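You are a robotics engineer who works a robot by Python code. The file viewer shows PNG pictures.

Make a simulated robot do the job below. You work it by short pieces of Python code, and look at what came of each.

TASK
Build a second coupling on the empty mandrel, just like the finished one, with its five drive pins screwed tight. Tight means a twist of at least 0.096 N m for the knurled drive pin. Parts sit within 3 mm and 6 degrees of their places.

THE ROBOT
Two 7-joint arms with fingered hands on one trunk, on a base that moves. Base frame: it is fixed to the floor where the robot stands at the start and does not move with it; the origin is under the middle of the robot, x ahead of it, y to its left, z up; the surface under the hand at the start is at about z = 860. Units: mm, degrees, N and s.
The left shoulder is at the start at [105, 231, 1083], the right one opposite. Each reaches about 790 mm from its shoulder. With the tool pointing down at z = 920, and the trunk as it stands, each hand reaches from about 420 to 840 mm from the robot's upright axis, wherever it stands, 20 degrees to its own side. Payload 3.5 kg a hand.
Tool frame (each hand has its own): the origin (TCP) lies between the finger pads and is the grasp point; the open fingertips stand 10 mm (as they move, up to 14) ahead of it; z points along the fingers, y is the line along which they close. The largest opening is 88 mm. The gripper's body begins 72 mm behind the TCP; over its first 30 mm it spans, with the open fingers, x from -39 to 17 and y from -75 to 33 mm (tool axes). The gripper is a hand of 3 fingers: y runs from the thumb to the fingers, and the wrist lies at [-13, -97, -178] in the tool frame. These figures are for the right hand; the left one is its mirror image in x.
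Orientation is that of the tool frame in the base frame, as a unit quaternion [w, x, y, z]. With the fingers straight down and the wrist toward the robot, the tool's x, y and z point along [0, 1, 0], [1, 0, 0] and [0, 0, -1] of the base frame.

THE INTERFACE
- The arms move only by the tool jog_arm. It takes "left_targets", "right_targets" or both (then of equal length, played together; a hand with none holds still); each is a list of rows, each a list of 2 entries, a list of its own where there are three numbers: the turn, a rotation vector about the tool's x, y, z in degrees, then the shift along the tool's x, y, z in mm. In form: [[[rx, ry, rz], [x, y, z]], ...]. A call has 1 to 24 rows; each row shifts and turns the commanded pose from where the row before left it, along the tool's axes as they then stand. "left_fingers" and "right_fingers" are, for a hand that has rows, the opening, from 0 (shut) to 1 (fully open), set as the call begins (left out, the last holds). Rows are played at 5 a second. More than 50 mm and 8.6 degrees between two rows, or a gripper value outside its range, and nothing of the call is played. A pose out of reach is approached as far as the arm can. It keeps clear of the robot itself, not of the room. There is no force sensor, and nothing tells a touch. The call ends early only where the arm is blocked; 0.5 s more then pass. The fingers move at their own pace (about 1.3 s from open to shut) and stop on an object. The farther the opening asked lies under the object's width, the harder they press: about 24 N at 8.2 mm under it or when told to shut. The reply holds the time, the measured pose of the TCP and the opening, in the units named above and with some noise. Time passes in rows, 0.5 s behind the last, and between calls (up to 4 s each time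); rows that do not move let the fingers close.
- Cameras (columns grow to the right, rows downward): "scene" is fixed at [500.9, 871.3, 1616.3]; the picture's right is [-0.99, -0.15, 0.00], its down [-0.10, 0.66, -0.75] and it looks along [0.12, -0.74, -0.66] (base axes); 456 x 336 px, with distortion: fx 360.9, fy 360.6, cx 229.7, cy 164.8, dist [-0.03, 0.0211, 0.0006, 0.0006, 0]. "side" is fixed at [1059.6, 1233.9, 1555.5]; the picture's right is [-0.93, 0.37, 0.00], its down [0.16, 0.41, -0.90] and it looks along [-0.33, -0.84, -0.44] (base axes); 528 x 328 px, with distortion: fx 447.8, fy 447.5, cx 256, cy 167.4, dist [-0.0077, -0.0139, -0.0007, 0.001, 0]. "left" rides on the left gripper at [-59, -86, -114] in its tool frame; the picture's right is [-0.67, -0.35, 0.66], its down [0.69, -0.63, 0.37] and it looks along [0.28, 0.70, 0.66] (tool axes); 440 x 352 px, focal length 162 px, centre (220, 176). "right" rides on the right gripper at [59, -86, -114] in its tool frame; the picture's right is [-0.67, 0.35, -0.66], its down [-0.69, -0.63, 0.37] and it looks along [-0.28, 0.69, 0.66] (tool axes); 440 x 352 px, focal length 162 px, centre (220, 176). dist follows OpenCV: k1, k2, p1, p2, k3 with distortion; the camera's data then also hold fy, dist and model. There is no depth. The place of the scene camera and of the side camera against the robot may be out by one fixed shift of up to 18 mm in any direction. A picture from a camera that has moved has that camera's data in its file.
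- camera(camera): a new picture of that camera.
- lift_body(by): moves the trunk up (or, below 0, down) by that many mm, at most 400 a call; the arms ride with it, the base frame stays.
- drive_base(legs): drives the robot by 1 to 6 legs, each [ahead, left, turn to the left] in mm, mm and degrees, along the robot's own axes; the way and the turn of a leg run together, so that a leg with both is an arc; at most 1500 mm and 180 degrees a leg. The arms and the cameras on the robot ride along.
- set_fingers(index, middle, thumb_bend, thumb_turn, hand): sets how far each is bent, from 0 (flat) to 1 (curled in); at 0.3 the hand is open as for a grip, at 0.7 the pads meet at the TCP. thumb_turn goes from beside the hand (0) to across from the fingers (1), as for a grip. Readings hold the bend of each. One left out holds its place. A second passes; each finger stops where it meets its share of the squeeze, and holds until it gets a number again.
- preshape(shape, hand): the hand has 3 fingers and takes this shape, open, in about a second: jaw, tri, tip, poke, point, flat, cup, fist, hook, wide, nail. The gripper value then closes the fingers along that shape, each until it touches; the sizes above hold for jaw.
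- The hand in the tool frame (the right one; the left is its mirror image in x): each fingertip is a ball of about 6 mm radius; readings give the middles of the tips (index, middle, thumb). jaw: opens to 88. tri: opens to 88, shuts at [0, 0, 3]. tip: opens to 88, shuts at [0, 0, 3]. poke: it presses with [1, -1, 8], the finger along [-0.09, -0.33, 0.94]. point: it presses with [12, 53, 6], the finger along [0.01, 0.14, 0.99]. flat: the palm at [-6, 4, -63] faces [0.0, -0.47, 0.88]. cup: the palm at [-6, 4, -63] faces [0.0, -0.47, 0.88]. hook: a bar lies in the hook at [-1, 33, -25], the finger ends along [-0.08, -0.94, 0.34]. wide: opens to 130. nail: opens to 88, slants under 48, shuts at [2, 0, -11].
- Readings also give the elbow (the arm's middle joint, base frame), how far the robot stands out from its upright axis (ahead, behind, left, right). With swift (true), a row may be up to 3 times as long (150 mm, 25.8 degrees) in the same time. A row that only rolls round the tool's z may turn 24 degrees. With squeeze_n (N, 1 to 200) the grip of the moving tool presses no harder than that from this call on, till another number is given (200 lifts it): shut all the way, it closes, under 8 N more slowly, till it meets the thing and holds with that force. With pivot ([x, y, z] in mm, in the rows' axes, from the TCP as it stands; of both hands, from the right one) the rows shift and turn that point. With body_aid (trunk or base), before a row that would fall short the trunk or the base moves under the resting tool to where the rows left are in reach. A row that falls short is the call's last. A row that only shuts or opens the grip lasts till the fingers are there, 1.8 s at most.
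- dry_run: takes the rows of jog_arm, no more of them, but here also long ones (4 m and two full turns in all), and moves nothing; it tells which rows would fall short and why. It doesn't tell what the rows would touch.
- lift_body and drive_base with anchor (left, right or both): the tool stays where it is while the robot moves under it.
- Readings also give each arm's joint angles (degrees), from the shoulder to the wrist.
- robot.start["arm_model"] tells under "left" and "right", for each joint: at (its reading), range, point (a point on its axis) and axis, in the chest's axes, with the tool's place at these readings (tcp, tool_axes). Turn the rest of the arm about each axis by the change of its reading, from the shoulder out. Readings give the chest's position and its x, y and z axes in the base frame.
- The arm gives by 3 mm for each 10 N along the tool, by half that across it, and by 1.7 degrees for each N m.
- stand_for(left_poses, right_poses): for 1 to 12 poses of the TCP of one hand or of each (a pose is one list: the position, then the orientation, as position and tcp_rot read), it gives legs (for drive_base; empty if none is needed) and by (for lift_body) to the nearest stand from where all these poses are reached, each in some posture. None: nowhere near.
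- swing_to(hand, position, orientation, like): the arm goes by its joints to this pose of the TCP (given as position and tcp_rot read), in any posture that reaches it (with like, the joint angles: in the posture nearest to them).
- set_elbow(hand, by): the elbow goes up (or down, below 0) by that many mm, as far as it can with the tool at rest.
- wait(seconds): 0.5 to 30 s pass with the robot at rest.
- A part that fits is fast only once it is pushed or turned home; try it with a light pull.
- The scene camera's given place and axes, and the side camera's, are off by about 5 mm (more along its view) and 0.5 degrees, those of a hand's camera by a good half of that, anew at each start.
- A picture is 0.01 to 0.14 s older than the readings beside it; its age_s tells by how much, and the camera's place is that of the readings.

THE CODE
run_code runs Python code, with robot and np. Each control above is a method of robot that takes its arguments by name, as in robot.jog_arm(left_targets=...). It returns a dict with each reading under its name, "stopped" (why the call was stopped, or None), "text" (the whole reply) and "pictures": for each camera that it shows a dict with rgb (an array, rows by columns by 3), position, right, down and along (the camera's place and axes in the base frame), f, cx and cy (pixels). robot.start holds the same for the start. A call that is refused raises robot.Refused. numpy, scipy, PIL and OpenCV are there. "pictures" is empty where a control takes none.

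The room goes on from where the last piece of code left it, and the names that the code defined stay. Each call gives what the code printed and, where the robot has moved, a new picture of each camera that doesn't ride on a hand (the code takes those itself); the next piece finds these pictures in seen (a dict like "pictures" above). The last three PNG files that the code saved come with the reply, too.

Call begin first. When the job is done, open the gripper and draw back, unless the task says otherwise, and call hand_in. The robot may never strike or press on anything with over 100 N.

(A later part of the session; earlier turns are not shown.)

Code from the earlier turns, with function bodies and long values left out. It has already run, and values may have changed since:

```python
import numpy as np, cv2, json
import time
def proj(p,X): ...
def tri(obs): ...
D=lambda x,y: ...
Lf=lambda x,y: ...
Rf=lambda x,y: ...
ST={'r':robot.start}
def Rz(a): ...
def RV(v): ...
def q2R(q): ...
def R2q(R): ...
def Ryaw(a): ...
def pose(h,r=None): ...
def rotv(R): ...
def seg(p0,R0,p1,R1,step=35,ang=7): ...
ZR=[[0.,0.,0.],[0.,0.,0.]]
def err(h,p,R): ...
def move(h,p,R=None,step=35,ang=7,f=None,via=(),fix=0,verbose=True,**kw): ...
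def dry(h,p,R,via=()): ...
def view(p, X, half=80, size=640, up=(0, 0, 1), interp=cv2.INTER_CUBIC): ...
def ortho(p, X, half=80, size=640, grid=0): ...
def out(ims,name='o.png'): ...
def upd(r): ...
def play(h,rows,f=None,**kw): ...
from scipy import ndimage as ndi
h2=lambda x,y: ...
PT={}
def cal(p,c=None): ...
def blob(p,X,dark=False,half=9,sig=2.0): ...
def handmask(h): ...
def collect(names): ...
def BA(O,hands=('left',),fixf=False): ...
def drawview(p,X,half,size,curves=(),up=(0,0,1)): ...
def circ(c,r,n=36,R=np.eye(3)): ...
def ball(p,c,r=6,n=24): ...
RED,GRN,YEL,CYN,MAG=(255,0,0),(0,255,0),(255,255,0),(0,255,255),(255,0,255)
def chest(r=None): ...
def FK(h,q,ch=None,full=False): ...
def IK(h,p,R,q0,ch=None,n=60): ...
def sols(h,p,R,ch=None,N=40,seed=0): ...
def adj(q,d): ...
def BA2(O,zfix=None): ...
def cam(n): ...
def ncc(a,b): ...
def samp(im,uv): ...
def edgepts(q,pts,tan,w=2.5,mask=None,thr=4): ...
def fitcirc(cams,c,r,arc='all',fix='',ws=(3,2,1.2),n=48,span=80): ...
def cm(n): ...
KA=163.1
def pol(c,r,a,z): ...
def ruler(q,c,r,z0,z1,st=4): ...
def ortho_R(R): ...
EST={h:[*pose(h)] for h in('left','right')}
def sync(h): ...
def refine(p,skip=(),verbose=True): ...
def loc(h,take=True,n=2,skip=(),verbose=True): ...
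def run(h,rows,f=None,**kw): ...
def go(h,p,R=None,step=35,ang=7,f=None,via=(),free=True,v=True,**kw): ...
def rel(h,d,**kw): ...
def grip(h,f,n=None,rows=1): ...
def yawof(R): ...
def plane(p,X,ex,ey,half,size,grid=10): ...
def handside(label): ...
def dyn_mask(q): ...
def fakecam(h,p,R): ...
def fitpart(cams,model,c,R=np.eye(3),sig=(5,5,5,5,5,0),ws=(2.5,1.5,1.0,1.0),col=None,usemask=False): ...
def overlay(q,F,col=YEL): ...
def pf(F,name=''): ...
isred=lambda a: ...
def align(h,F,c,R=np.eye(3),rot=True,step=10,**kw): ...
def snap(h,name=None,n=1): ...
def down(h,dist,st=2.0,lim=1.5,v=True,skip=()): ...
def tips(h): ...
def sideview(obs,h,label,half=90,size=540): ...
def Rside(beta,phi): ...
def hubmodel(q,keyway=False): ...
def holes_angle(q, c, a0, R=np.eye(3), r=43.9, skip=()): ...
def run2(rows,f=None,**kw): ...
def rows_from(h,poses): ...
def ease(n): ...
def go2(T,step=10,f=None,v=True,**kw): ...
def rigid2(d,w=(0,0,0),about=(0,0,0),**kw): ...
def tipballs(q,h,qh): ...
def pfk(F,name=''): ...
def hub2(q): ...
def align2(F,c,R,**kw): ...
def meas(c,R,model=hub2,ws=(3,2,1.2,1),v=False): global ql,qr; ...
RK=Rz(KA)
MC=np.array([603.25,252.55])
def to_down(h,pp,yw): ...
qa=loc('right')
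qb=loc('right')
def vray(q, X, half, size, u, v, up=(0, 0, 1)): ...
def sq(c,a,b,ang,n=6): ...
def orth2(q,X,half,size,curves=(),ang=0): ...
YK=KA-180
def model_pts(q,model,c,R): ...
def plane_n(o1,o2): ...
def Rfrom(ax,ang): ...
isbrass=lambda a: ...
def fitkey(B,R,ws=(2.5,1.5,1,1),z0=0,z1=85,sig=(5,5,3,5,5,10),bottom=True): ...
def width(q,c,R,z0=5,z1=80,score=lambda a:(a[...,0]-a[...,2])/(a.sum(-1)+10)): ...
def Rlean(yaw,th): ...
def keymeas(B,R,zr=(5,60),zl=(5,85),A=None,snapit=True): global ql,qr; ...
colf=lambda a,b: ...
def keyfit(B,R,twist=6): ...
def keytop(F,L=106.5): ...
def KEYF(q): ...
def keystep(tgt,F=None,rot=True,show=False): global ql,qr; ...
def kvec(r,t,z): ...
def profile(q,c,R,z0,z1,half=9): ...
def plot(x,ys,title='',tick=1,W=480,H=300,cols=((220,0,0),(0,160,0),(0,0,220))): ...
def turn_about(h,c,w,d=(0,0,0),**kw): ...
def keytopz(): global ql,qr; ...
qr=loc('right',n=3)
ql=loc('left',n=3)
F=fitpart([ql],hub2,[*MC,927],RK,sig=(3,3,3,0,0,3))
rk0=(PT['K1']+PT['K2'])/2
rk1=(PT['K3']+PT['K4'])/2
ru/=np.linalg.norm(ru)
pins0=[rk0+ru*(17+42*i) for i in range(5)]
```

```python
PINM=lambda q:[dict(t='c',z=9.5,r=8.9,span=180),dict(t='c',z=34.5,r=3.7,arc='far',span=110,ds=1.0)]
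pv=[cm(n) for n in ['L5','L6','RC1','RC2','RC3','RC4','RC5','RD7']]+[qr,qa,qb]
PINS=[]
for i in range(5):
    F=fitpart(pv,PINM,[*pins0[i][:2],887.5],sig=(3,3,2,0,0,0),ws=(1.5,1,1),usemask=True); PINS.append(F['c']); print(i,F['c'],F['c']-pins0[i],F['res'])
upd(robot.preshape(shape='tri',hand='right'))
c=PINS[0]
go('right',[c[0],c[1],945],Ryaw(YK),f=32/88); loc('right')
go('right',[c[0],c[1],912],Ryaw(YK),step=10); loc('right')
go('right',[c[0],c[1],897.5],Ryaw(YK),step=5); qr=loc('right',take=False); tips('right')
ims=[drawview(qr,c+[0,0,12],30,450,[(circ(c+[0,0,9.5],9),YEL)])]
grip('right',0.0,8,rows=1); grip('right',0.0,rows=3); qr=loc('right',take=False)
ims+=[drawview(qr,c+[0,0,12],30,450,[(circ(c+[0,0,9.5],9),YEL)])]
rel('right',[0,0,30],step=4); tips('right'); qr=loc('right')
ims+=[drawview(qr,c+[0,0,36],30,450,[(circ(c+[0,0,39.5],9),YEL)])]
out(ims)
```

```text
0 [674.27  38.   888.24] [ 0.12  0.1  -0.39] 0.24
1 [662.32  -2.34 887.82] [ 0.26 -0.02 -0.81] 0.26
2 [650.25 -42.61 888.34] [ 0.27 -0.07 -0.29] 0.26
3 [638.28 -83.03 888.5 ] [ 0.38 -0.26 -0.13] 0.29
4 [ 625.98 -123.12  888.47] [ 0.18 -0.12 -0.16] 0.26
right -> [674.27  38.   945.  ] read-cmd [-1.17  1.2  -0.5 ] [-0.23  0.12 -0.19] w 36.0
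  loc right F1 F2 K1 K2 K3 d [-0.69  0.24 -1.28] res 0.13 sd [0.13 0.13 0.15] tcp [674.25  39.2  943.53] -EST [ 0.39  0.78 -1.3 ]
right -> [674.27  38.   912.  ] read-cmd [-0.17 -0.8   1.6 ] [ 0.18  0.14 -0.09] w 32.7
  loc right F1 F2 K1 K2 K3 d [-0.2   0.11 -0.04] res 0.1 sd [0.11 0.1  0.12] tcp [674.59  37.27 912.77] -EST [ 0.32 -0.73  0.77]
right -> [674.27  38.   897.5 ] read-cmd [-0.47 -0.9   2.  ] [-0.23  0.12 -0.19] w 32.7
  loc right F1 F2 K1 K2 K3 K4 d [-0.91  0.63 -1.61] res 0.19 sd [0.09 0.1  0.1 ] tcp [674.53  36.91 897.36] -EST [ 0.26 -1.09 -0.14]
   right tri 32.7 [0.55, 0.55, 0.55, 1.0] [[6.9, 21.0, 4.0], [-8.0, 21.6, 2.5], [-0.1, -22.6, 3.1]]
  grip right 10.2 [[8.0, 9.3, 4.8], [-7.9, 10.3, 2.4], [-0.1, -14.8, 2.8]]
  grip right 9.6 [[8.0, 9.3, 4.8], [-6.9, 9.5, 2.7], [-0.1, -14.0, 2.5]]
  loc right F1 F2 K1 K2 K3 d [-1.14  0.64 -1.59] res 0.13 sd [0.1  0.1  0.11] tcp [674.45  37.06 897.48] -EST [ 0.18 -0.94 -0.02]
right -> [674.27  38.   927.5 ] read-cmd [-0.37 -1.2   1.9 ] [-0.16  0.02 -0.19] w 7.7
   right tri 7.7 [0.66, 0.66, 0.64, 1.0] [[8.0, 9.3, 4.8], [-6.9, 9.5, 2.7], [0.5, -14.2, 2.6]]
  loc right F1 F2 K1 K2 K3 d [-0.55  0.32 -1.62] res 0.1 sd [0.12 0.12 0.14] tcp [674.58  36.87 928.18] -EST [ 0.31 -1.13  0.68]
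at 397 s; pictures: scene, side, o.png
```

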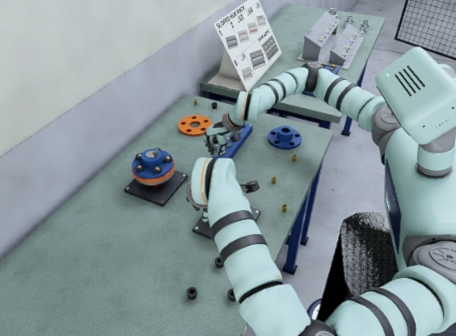

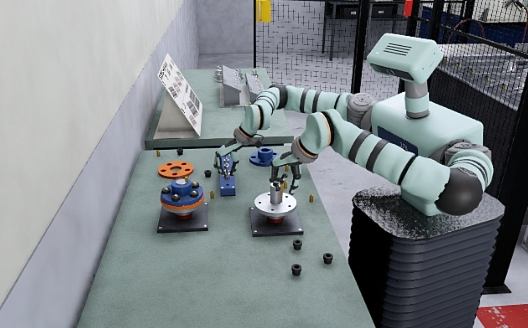

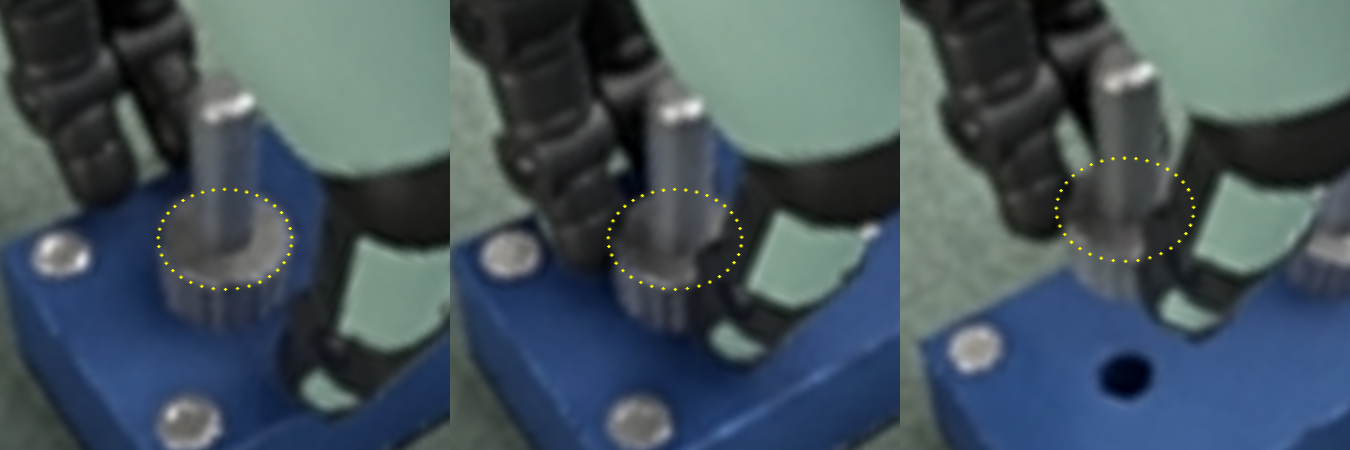

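```python
HA=163.3
HOLE=[pol(MC,43.9,HA+36+72*k,926.7) for k in range(5)]
upd(robot.preshape(shape='tri',hand='left'))
OB2=([650,365,990],Ryaw(-88)@RV([-30,0,0]))
go('left',*OB2,f=0.1)
go('right',[HOLE[1][0]-40,HOLE[1][1]+5,1000],Ryaw(30),via=[([660,60,1000],Ryaw(0))],step=25); tips('right')
qr=loc('right',n=3); ql=loc('left',n=4)
X=qr['tcp']
out([drawview(qr,X,35,600,[([X],GRN)]),drawview(ql,X,35,600,[([X],GRN)])])
```

```text
left -> [650. 365. 990.] read-cmd [-0.7  1.  -0.5] [-0.38 -0.14  0.17] w 10.7
right -> [ 564.25  213.66 1000.  ] read-cmd [-2.05  1.54  2.  ] [-0.14  0.21 -0.1 ] w 9.8
   right tri 9.8 [0.67, 0.67, 0.63, 1.0] [[7.7, 7.9, 4.2], [-8.0, 9.5, 3.1], [0.8, -13.7, 1.4]]
  loc right M3 M4 K1 K2 d [ 0.62 -0.56 -1.32] res 0.08 sd [0.2  0.22 0.3 ] tcp [ 563.65  215.92 1001.18] -EST [0.12 1.72 0.48]
  loc left M1 M3 M4 K1 K2 d [-0.08  0.18  0.04] res 0.25 sd [0.22 0.34 0.35] tcp [650.34 366.   989.9 ] -EST [ 0.34  1.   -0.1 ]
at 403 s; pictures: scene, side, o.png
```

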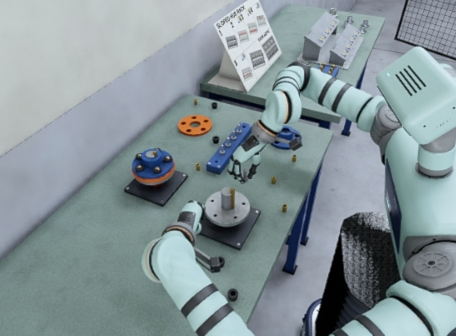

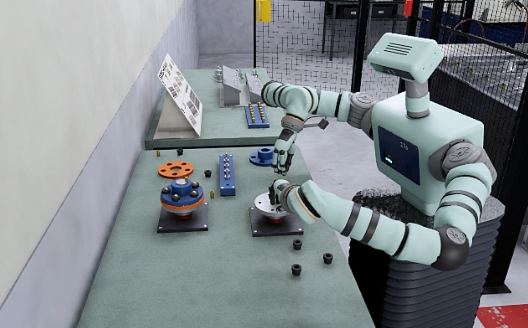

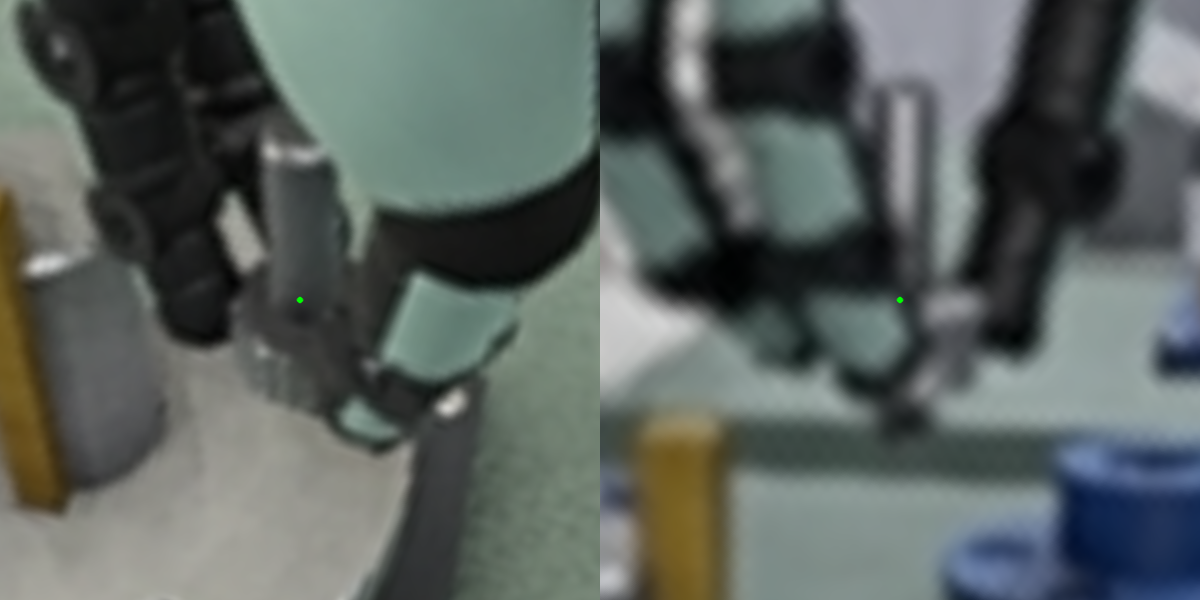

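```python
go('right',[555,345,1015],Ryaw(-5),via=[([545,270,1020],Ryaw(10))],step=25); tips('right')
qr=loc('right',n=3); ql=loc('left',n=4,verbose=False)
X=qr['tcp']
def pinoverlay(c,R=np.eye(3)): return [(c+circ([0,0,z],r_,24)@R.T,col) for z,r_,col in [(0,9,YEL),(9.5,9,YEL),(34.5,4,RED),(-6,4,CYN)]]
c0=X-[0,0,10]-1.5*qr['R'][:,1]*np.array([1,1,0])
out([drawview(qr,X,32,600,pinoverlay(c0)),drawview(ql,X,32,600,pinoverlay(c0))])
```

```text
right -> [ 555.  345. 1015.] read-cmd [-0.4  0.1 -0.8] [-0.11 -0.56  0.06] w 9.7
   right tri 9.7 [0.66, 0.66, 0.64, 1.0] [[7.4, 9.1, 3.7], [-8.0, 9.5, 3.1], [-0.2, -12.1, 2.2]]
  loc right M3 M4 K1 K2 d [-0.4  -0.02 -1.23] res 0.1 sd [0.27 0.3  0.48] tcp [ 555.98  343.86 1014.26] -EST [ 1.12 -1.17 -0.46]
at 405 s; pictures: scene, side, o.png
```

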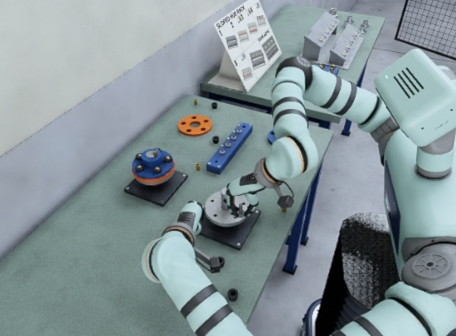

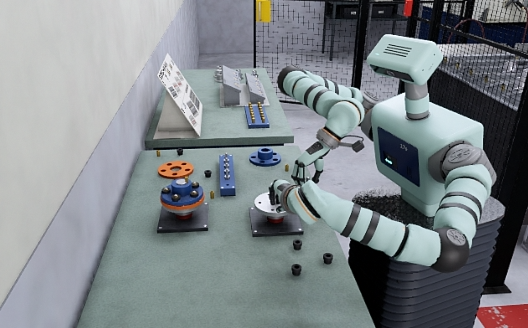

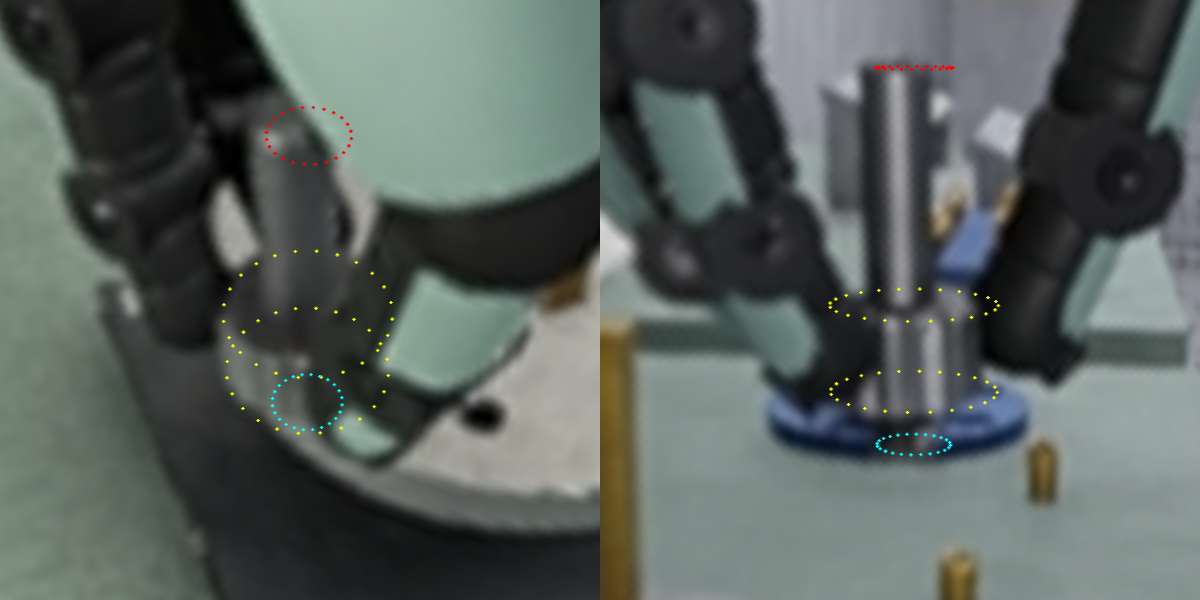

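```python
def pinpose(h,c,yaw,off=(0,-0.4),dz=10.0):
    # hand pose that puts the collar's underside at c
    R=Ryaw(yaw); return np.array(c,float)+[0,0,dz]-R@np.array([off[0],off[1],0]),R
H=HOLE[1]
go('right',*pinpose('right',H+[0,0,75],0),via=[([550,250,1020],Ryaw(0)),([570,205,1015],Ryaw(0))],step=25)
loc('right')
go('right',*pinpose('right',H+[0,0,20],0),step=12); loc('right')
go('right',*pinpose('right',H+[0,0,9],0),step=6); qr=loc('right'); tips('right')
OB3=([720,290,965],Ryaw(-95)@RV([-15,0,0]))
print(dry('left',*OB3).split('\n')[0], fakecam('left',*OB3)['position'])
go('left',*OB3,via=[([720,340,990],OB3[1])]); ql=loc('left',n=3)
c0=H+[0,0,9]
out([drawview(q,H+[0,0,15],32,600,pinoverlay(c0)+[(circ(H,4.1,24),GRN)]) for q in (qr,ql)])
```

```text
right -> [ 604.65  208.66 1011.7 ] read-cmd [-0.85 -0.66  0.1 ] [-0.08  0.24  0.  ] w 9.6
  loc right M3 M4 F1 K3 d [ 0.34  0.03 -1.77] res 0.17 sd [0.19 0.19 0.3 ] tcp [ 604.01  208.2  1011.29] -EST [-0.34 -0.23 -0.45]
right -> [604.65 208.66 956.7 ] read-cmd [0.15 0.34 2.4 ] [-0.   -0.32 -0.  ] w 9.6
  loc right M3 M4 F1 K2 K4 d [ 0.11  0.59 -1.53] res 0.09 sd [0.12 0.13 0.2 ] tcp [604.25 209.22 957.9 ] -EST [-0.4   0.56  1.2 ]
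right -> [604.65 208.66 945.7 ] read-cmd [ 1.05 -1.06  0.6 ] [-0.   -0.32 -0.  ] w 9.5
  loc right M3 M4 F1 K2 K4 d [-1.49  0.06 -1.29] res 0.15 sd [0.11 0.12 0.19] tcp [604.99 208.44 945.34] -EST [ 0.34 -0.22 -0.36]
   right tri 9.5 [0.67, 0.66, 0.63, 1.0] [[8.1, 9.3, 3.0], [-6.5, 10.5, 3.1], [-0.4, -14.0, 2.3]]
every row is in reach [ 671.6  407.3 1054.1]
left -> [720. 290. 965.] read-cmd [ 0.1 -0.7  1.5] [-0.07  0.14 -0.11] w 8.5
  loc left M1 K1 K2 d [-0.24  0.32 -0.01] res 0.08 sd [0.2  0.32 0.47] tcp [719.69 289.2  965.6 ] -EST [-0.35 -0.56  0.07]
at 411 s; pictures: scene, side, o.png
```

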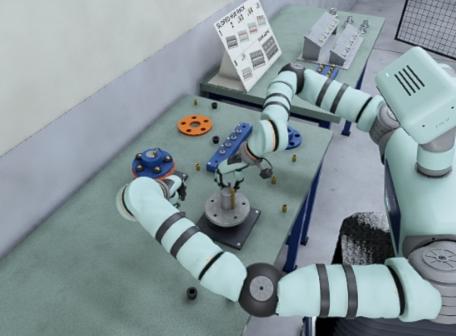

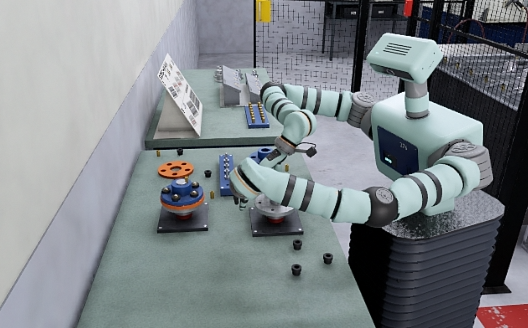

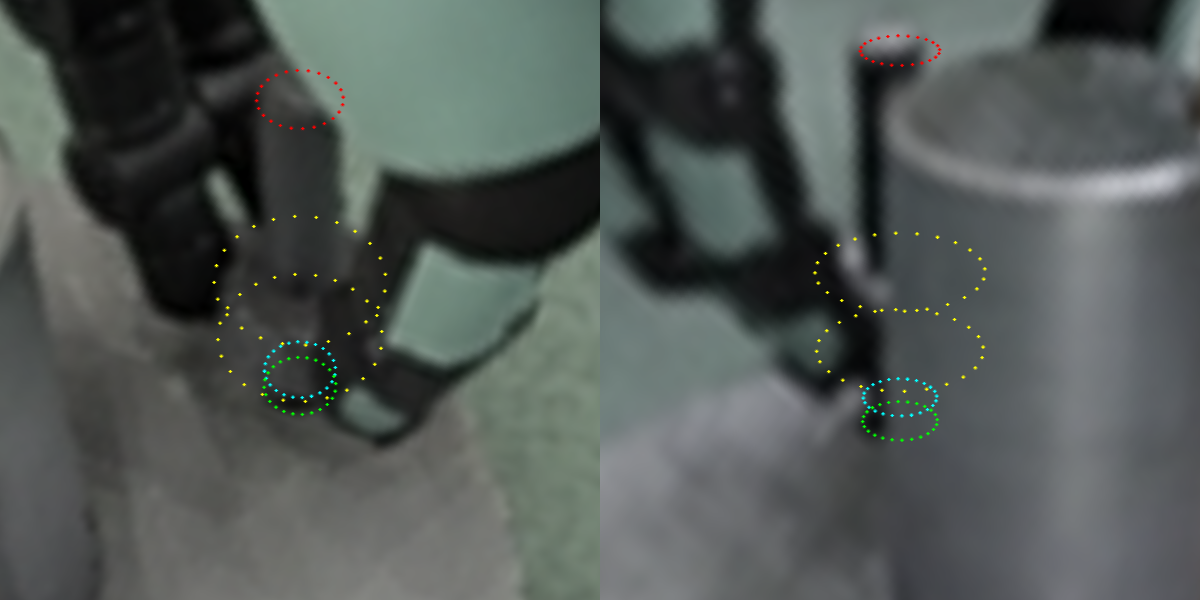

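```python
OB3=([762,255,960],Ryaw(-90)@RV([-15,0,0]))
print(dry('left',*OB3).split('\n')[0], fakecam('left',*OB3)['position'])
go('left',*OB3); ql=loc('left',n=3)
def bright(im,g=1.6): return (255*(im/255.)**(1/g)).astype(np.uint8)
def pinview(c,H,size=300,half=28,cams=None):
    return [bright(drawview(q,H+[0,0,18],half,size,[(c+circ([0,0,z],r_,12),col) for z,r_,col in [(0,9,YEL),(34.5,4,RED)]]+[(circ(H,4.1,12),GRN)]),1.4) for q in (cams or (qr,ql))]
rows=[]
for i in range(5):
    if i: rel('right',[0,0,-1.5],v=False,free=False)
    qr=loc('right',take=False,verbose=False); ql=loc('left',verbose=False,n=3); print(EST['right'][0],qr['tcp']-EST['right'][0],ST['r']['right_fingertips'])
    rows.append(pinview(np.r_[H[:2],qr['tcp'][2]-10],H))
out([[r[0] for r in rows],[r[1] for r in rows]])
```

```text
left hand would fall short: row 1 (row 1: the arm is stretched; short by 7.0 mm and 1.0 degrees; the last pose is in reach with the trunk moved by -50.0 mm; with body_aid the robot looks for a place from which the rows are in reach) [ 703.56  367.64 1049.1 ]
  ! left hand out of reach, approached as far as the arm can : row 2 (row 2: the arm is stretched; short by 8.0 mm and 1.0 degrees)
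Traceback (most recent call last):
  File "code93", line 4, in <module>
    go('left',*OB3); ql=loc('left',n=3)
    ~~^^^^^^^^^^^^^
  File "code26", line 64, in go
    r=run(h,rows,f,**kw); e,w=err(h,*EST[h])
  File "code26", line 51, in run
    sync(h); raise RuntimeError('move fell short at %s'%pose(h)[0])
             ^^^^^^^^^^^^^^^^^^^^^^^^^^^^^^^^^^^^^^^^^^^^^^^^^^^^^^
RuntimeError: move fell short at [758.9 259.3 960. ]
at 412 s; pictures: scene, side
```

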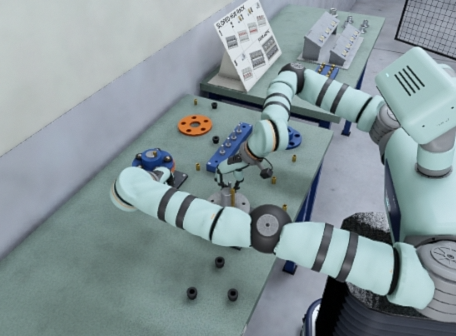

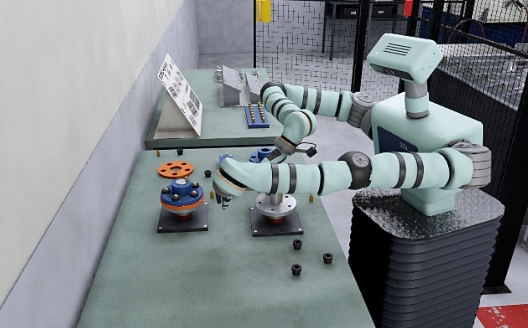

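```python
OB3=([750,262,960],Ryaw(-86)@RV([-15,0,0]))
r=go('left',*OB3); print(r['left_elbow']); ql=loc('left',n=3)
def bright(im,g=1.6): return (255*(im/255.)**(1/g)).astype(np.uint8)
def pinview(c,H,size=300,half=28,cams=None):
    return [bright(drawview(q,H+[0,0,18],half,size,[(c+circ([0,0,z],r_,12),col) for z,r_,col in [(0,9,YEL),(34.5,4,RED)]]+[(circ(H,4.1,12),GRN)]),1.4) for q in (cams or (qr,ql))]
rows=[]
for i in range(5):
    if i: rel('right',[0,0,-1.5],v=False,free=False)
    qr=loc('right',take=False,verbose=False); ql=loc('left',verbose=False,n=3); print(EST['right'][0],qr['tcp']-EST['right'][0],ST['r']['right_fingertips'])
    rows.append(pinview(np.r_[H[:2],qr['tcp'][2]-10],H))
out([[r[0] for r in rows],[r[1] for r in rows]])
```

```text
left -> [750. 262. 960.] read-cmd [-3.4  2.   1.6] [ 0.07 -0.43 -0.24] w 8.5
[489.6, 525.1, 1059.1]
  loc left M1 F2 K1 K2 d [-1.01  1.13 -0.61] res 0.12 sd [0.16 0.21 0.4 ] tcp [746.58 263.13 961.38] -EST [-3.42  1.13  1.38]
[604.98 208.45 945.36] [0.02 0.09 0.62] [[8.1, 9.3, 3.0], [-7.3, 9.7, 2.7], [0.4, -14.6, 3.0]]
[604.98 208.45 943.86] [0.59 0.25 0.44] [[8.1, 9.3, 3.0], [-7.3, 9.7, 2.7], [0.4, -14.6, 3.0]]
[604.98 208.45 942.36] [ 0.1  -0.16 -0.15] [[8.1, 9.3, 3.0], [-7.3, 9.7, 2.7], [0.4, -14.6, 3.0]]
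[604.98 208.45 940.86] [ 0.23 -0.14  1.08] [[8.1, 9.3, 3.0], [-7.3, 9.7, 2.7], [0.5, -14.3, 1.9]]
[604.98 208.45 939.36] [ 0.25 -0.03  1.99] [[8.1, 9.3, 3.0], [-7.3, 9.7, 2.7], [0.5, -14.3, 1.9]]
at 415 s; pictures: scene, side, o.png
```

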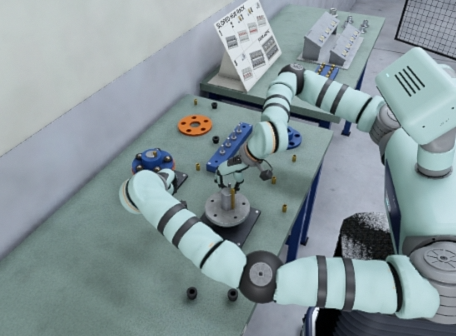

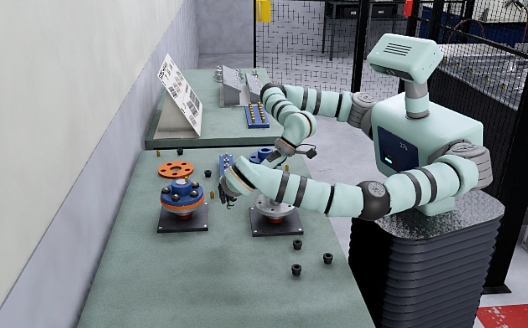

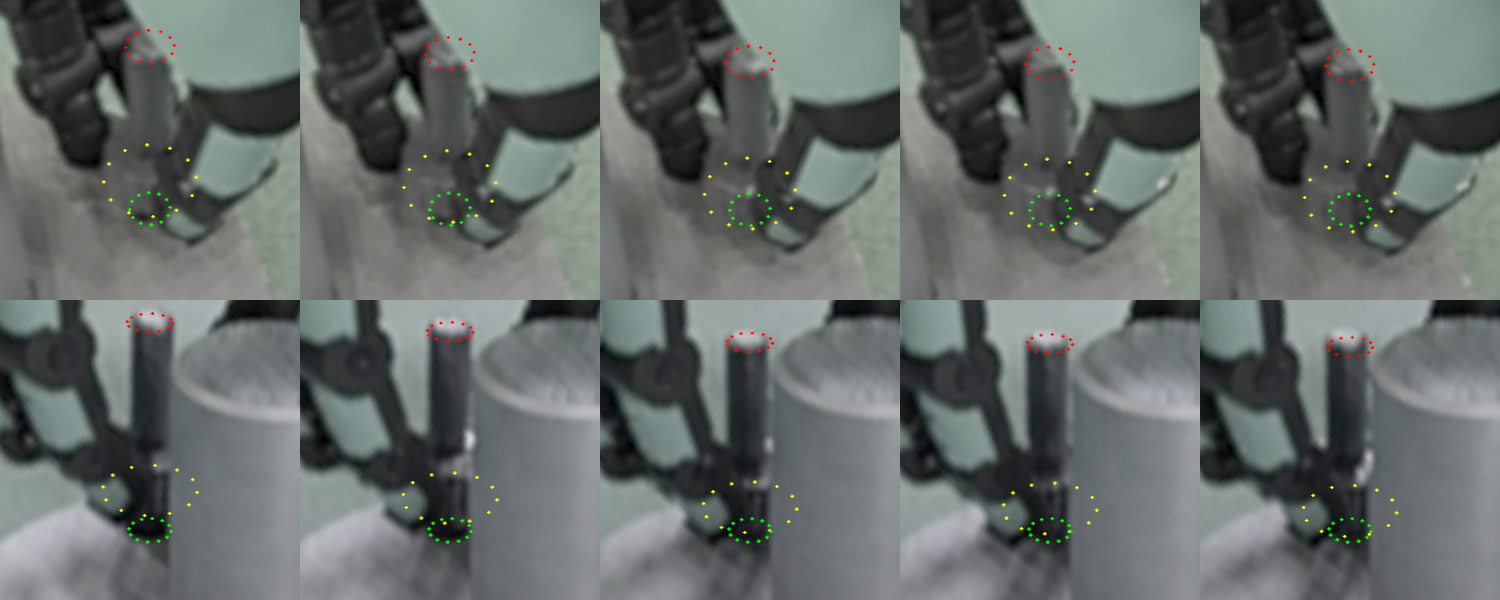

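```python
def pintop(q,H,zlo=950,zhi=975):
    # height of the near edge of the bright end face over the dark shank
    d=(q['position']-H); d[2]=0; d/=np.linalg.norm(d); lat=np.array([-d[1],d[0],0]); z=np.arange(zlo,zhi,0.05)
    pr=np.mean([samp(q['rgb'],proj(q,np.c_[np.tile((H+3.3*d+s*lat)[:2],(len(z),1)),z])).mean(1) for s in np.linspace(-2,2,5)],0)
    g=ndi.gaussian_filter1d(pr,8,order=1); return round(float(z[g.argmax()]),2)
def spin(h,H,yaw1,dz=0,f=None,ang=8,**kw):
    p,R=EST[h]; a=yaw1-yawof(R); a=(a+180)%360-180 if abs(a)>200 else a; n=max(1,int(np.ceil(abs(a)/ang))); c=np.r_[H[:2],0]
    poses=[(c+Rz(a*t)@(p-c)+[0,0,dz*t],Rz(a*t)@R) for t in np.arange(1,n+1)/n]
    return run(h,rows_from(h,poses),f,**kw)
def chk(label,H,h='right',show=True):
    global qr,ql
    qr=loc('right',take=False,verbose=False,n=2); ql=loc('left',verbose=False,n=2,take=False); qh=qr if h=='right' else ql
    zt=pintop(ql if h=='right' else qr,H)
    print(label,'yaw %.0f'%yawof(EST[h][1]),'z %.2f'%EST[h][0][2],'lag',qh['tcp']-EST[h][0],qh['nlm'],'top',zt,ST['r'][h+'_fingertips'])
    if show: VIEWS.append(pinview(np.r_[H[:2],zt-34.5],H))
    return zt
VIEWS=[]
def showviews(): 
    V=VIEWS[-5:]; out([[r[i] for r in V] for i in range(len(V[0]))]); VIEWS.clear()
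rel('right',[0,0,1.0],v=False,free=False)
chk('start',H)
spin('right',H,40); chk('ccw',H)
spin('right',H,-4); chk('cw',H)
spin('right',H,-48); chk('cw',H)
rel('right',[0,0,2.5],v=False,free=False); chk('pull',H)
showviews()
```

```text
start yaw 0 z 940.36 lag [0.17 0.17 0.84] 4 top 967.95 [[8.1, 9.3, 3.0], [-7.3, 9.7, 2.7], [0.9, -12.1, 2.2]]
ccw yaw 40 z 940.36 lag [0.8  0.37 0.53] 5 top 961.55 [[6.8, 9.4, 3.5], [-7.3, 9.7, 2.7], [4.1, -12.8, 3.4]]
cw yaw -4 z 940.36 lag [0.65 2.03 0.98] 4 top 967.9 [[6.9, 7.4, 4.0], [-6.8, 12.5, 3.9], [-1.8, -13.0, 1.3]]
cw yaw -48 z 940.36 lag [0.43 0.52 1.29] 4 top 967.4 [[7.8, 7.9, 4.1], [-6.9, 10.9, 4.3], [-0.1, -14.4, 3.5]]
pull yaw -48 z 942.86 lag [ 0.38  0.29 -0.98] 4 top 968.0 [[7.8, 7.9, 4.1], [-6.9, 10.9, 4.3], [-0.1, -14.4, 3.5]]
at 421 s; pictures: scene, side, o.png
```

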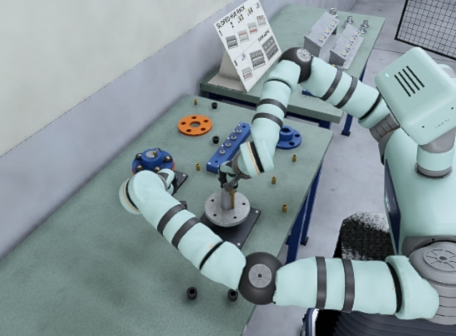

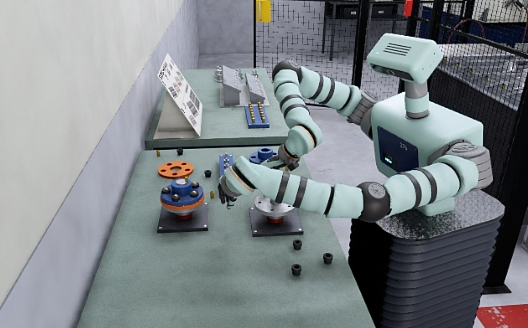

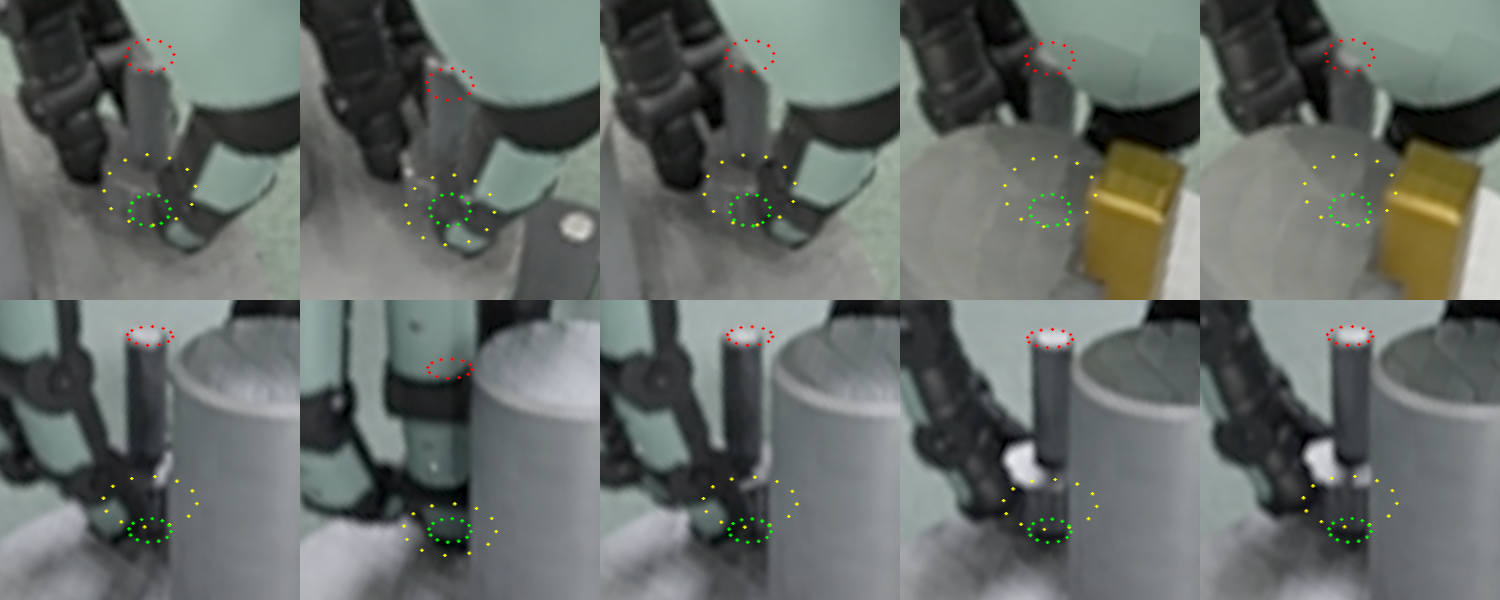

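```python
upd(robot.wait(seconds=0.5)); chk('wait',H)
rel('right',[0,0,1.5],v=False,free=False); chk('pull',H)
upd(robot.wait(seconds=0.5)); chk('wait',H)
showviews()
```

```text
wait yaw -48 z 942.86 lag [ 0.26  0.33 -0.87] 4 top 968.0 [[7.8, 7.9, 4.1], [-6.9, 10.9, 4.3], [-0.1, -14.4, 3.5]]
pull yaw -48 z 944.36 lag [ 0.24  0.57 -1.69] 4 top 967.5 [[7.8, 7.9, 4.1], [-6.9, 10.9, 4.3], [-0.1, -14.4, 3.5]]
wait yaw -48 z 944.36 lag [ 0.27  0.29 -1.73] 4 top 967.7 [[7.8, 7.9, 4.1], [-6.9, 10.9, 4.3], [0.6, -14.1, 2.6]]
at 423 s; pictures: scene, side, o.png
```

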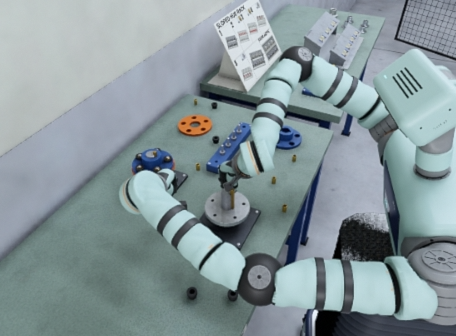

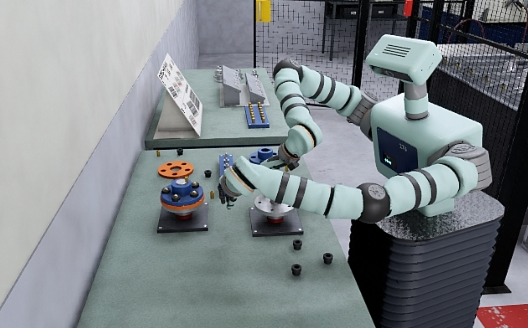

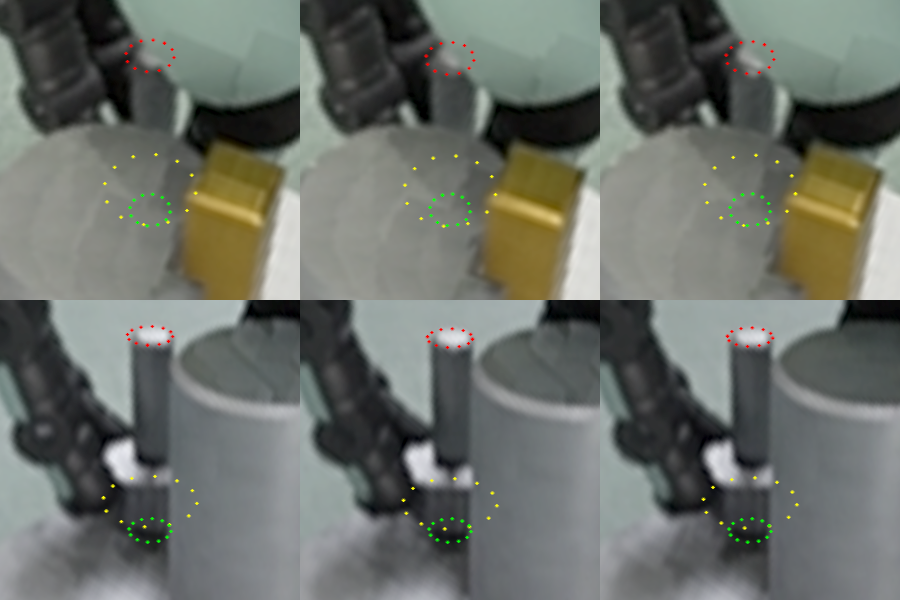

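```python
def stroke(h,H,ya,yb,z,n=8,op=25,dz=-0.3,ang=8):
    # open, go back to yaw ya at hand height z, close, turn clockwise to yb
    run(h,[ZR]*2,op/88)
    p,R=pinpose(h,np.r_[H[:2],z-10],yawof(EST[h][1])); run(h,rows_from(h,[(p,R)]))
    spin(h,H,ya,ang=12)
    q=loc(h,verbose=False,n=1)
    p,R=pinpose(h,np.r_[H[:2],z-10],ya); run(h,rows_from(h,[(p,R)]))
    run(h,[ZR],0.0,squeeze_n=n); run(h,[ZR]*2,0.0)
    t0=ST['r'][h+'_fingertips']
    spin(h,H,yb,dz,ang=ang)
    return t0
rel('right',[0,0,-2.6],v=False,free=False)
zt=967.6; t00=time.time()
for i in range(4):
    t0=stroke('right',H,40,-48,zt-34.5+8.6); print('   closed',t0)
    zt=chk('stroke %d'%i,H)
print(time.time()-t00)
showviews()
```

```text
closed [[8.1, 10.0, 5.0], [-7.0, 11.8, 3.1], [0.0, -13.0, 3.1]]
stroke 0 yaw -48 z 941.40 lag [-1.23 -0.32 -0.31] 3 top 967.35 [[7.6, 9.1, 3.5], [-7.4, 10.7, 2.8], [-0.3, -13.0, 2.1]]
   closed [[6.9, 9.8, 2.9], [-7.6, 9.6, 3.5], [-0.6, -14.3, 2.5]]
stroke 1 yaw -48 z 941.15 lag [-0.99 -0.76  0.  ] 4 top 967.25 [[8.2, 9.5, 3.0], [-8.2, 9.2, 2.6], [-0.9, -14.0, 2.3]]
   closed [[8.2, 10.3, 2.7], [-8.0, 10.1, 4.3], [-0.2, -14.3, 2.2]]
stroke 2 yaw -48 z 941.05 lag [-0.92 -1.06  0.18] 4 top 967.15 [[7.0, 8.9, 3.0], [-6.6, 8.8, 3.3], [-1.5, -15.1, 1.8]]
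   closed [[7.0, 8.9, 4.0], [-8.0, 8.7, 2.8], [-0.6, -14.9, 2.5]]
stroke 3 yaw -48 z 940.95 lag [-0.93 -1.17  0.22] 4 top 966.7 [[7.2, 8.6, 2.7], [-8.0, 8.7, 2.8], [-2.0, -15.8, 1.5]]
65.23415732383728
at 459 s; pictures: scene, side, o.png
```

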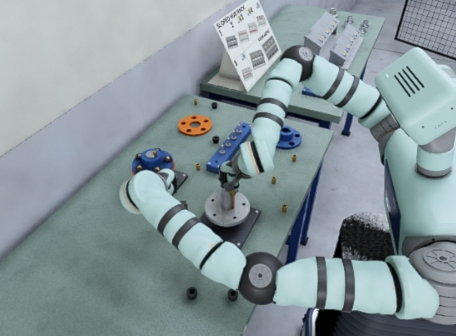

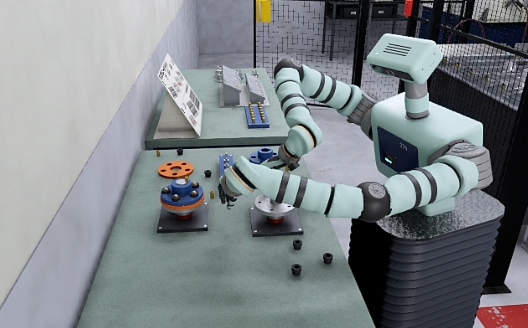

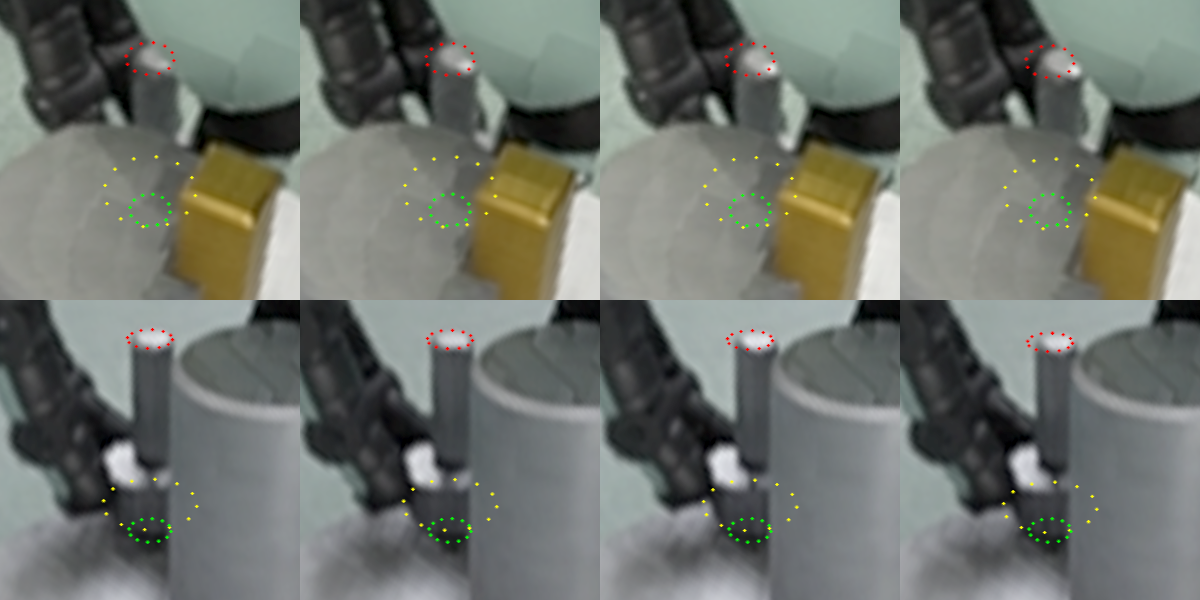

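```python
t00=time.time(); LOG=[]
for i in range(12):
    t0=stroke('right',H,41,-50,max(zt-34.5+8.8,936.3))
    zt=chk('stroke %d'%i,H,show=(i%3==2)); LOG.append(zt)
    if zt<961.9: break
print(time.time()-t00)
showviews()
```

```text
stroke 0 yaw -50 z 940.70 lag [-0.7  -0.96  0.69] 4 top 966.3 [[6.8, 10.1, 3.3], [-8.2, 8.9, 3.1], [-2.1, -14.3, 1.9]]
stroke 1 yaw -50 z 940.30 lag [-1.35 -0.59  0.54] 4 top 965.8 [[7.7, 10.4, 2.8], [-7.0, 10.6, 3.8], [-0.8, -13.8, 1.6]]
stroke 2 yaw -50 z 939.80 lag [-1.15  0.73  0.54] 4 top 965.95 [[7.9, 9.3, 3.8], [-7.5, 11.8, 2.9], [-1.3, -12.7, 2.0]]
stroke 3 yaw -50 z 939.95 lag [-2.03  0.23 -0.21] 4 top 965.7 [[7.0, 9.6, 2.7], [-6.9, 11.0, 2.6], [-0.3, -13.2, 2.2]]
stroke 4 yaw -50 z 939.70 lag [-0.7  -1.81  0.73] 4 top 965.35 [[7.5, 7.8, 3.0], [-7.9, 7.5, 3.3], [-0.7, -14.3, 2.3]]
stroke 5 yaw -50 z 939.35 lag [-0.99 -0.04  0.  ] 4 top 965.05 [[7.5, 8.6, 2.8], [-7.7, 10.2, 3.2], [-1.2, -13.6, 1.9]]
stroke 6 yaw -50 z 939.05 lag [-1.47 -0.37  0.58] 4 top 964.65 [[6.8, 9.7, 3.6], [-7.5, 11.1, 3.2], [-1.1, -13.1, 2.2]]
stroke 7 yaw -50 z 938.65 lag [-0.81  0.   -0.65] 4 top 964.55 [[7.1, 9.4, 3.6], [-7.6, 11.2, 3.3], [-0.9, -14.2, 2.5]]
stroke 8 yaw -50 z 938.55 lag [-1.25 -0.36  0.82] 4 top 964.35 [[6.7, 8.6, 3.0], [-6.8, 10.5, 3.4], [-0.4, -14.2, 2.1]]
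stroke 9 yaw -50 z 938.35 lag [-1.51 -0.83  0.9 ] 5 top 963.75 [[6.8, 10.0, 3.0], [-8.5, 9.6, 2.4], [-1.1, -13.9, 1.8]]
stroke 10 yaw -50 z 937.75 lag [-1.32  0.14  1.  ] 4 top 963.65 [[7.3, 10.4, 3.2], [-8.6, 10.6, 2.7], [0.1, -13.2, 3.3]]
stroke 11 yaw -50 z 937.65 lag [-1.64 -0.12 -0.06] 5 top 963.35 [[8.1, 9.7, 3.6], [-8.9, 10.1, 2.9], [0.1, -13.3, 2.0]]
216.72997784614563
at 569 s; pictures: scene, side, o.png
```

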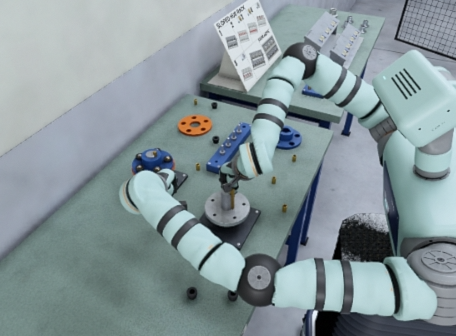

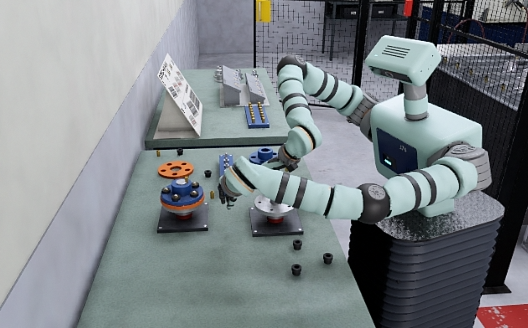

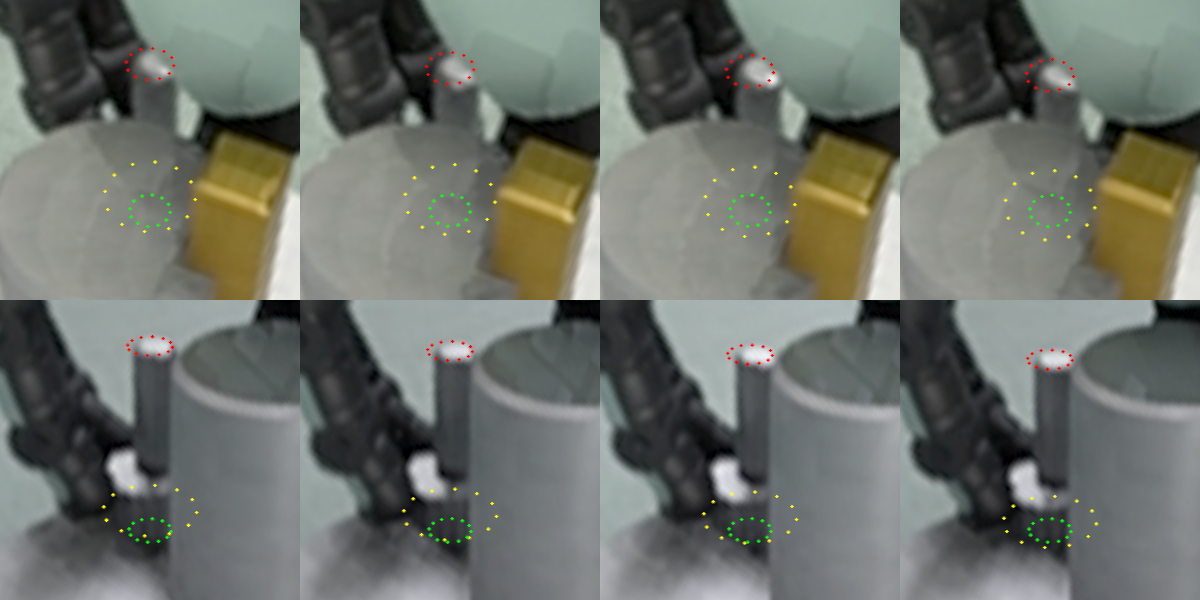

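```python
t00=time.time()
for i in range(8):
    t0=stroke('right',H,41,-50,max(zt-34.5+8.8,936.6),dz=-0.2)
    zt=chk('stroke %d'%i,H,show=(i%2==1)); LOG.append(zt)
print(time.time()-t00)
showviews()
```

```text
stroke 0 yaw -50 z 937.45 lag [-0.51  0.56  0.  ] 4 top 963.3 [[7.6, 6.9, 3.0], [-7.0, 10.5, 3.7], [0.0, -13.9, 1.6]]
stroke 1 yaw -50 z 937.40 lag [-0.64  0.82  1.43] 3 top 963.55 [[7.2, 6.9, 2.7], [-8.6, 11.4, 4.1], [1.3, -12.9, 1.9]]
stroke 2 yaw -50 z 937.65 lag [-0.18 -0.11  0.42] 4 top 963.35 [[6.2, 8.0, 2.2], [-7.7, 10.1, 4.1], [3.6, -13.6, 1.9]]
stroke 3 yaw -50 z 937.45 lag [ 0.55 -0.17  1.16] 4 top 963.2 [[7.2, 6.1, 2.8], [-5.6, 10.1, 3.9], [1.0, -14.5, 1.7]]
stroke 4 yaw -50 z 937.30 lag [-0.26  0.14  0.64] 4 top 963.45 [[6.8, 8.1, 2.7], [-6.6, 10.2, 4.1], [2.8, -13.9, 2.0]]
stroke 5 yaw -50 z 937.55 lag [0.82 1.7  0.74] 4 top 963.7 [[7.3, 4.6, 2.4], [-7.1, 11.1, 4.3], [0.7, -13.6, 1.7]]
stroke 6 yaw -50 z 937.80 lag [-1.93 -3.67 -0.15] 5 top 962.5 [[6.9, 10.4, 4.0], [-8.4, 6.5, 2.0], [-6.3, -10.8, 2.2]]
stroke 7 yaw -50 z 936.60 lag [-2.57 -2.57 -0.15] 5 top 962.35 [[7.7, 12.4, 3.5], [-8.5, 7.2, 2.1], [-4.7, -9.1, 0.8]]
152.16393089294434
at 640 s; pictures: scene, side, o.png
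```

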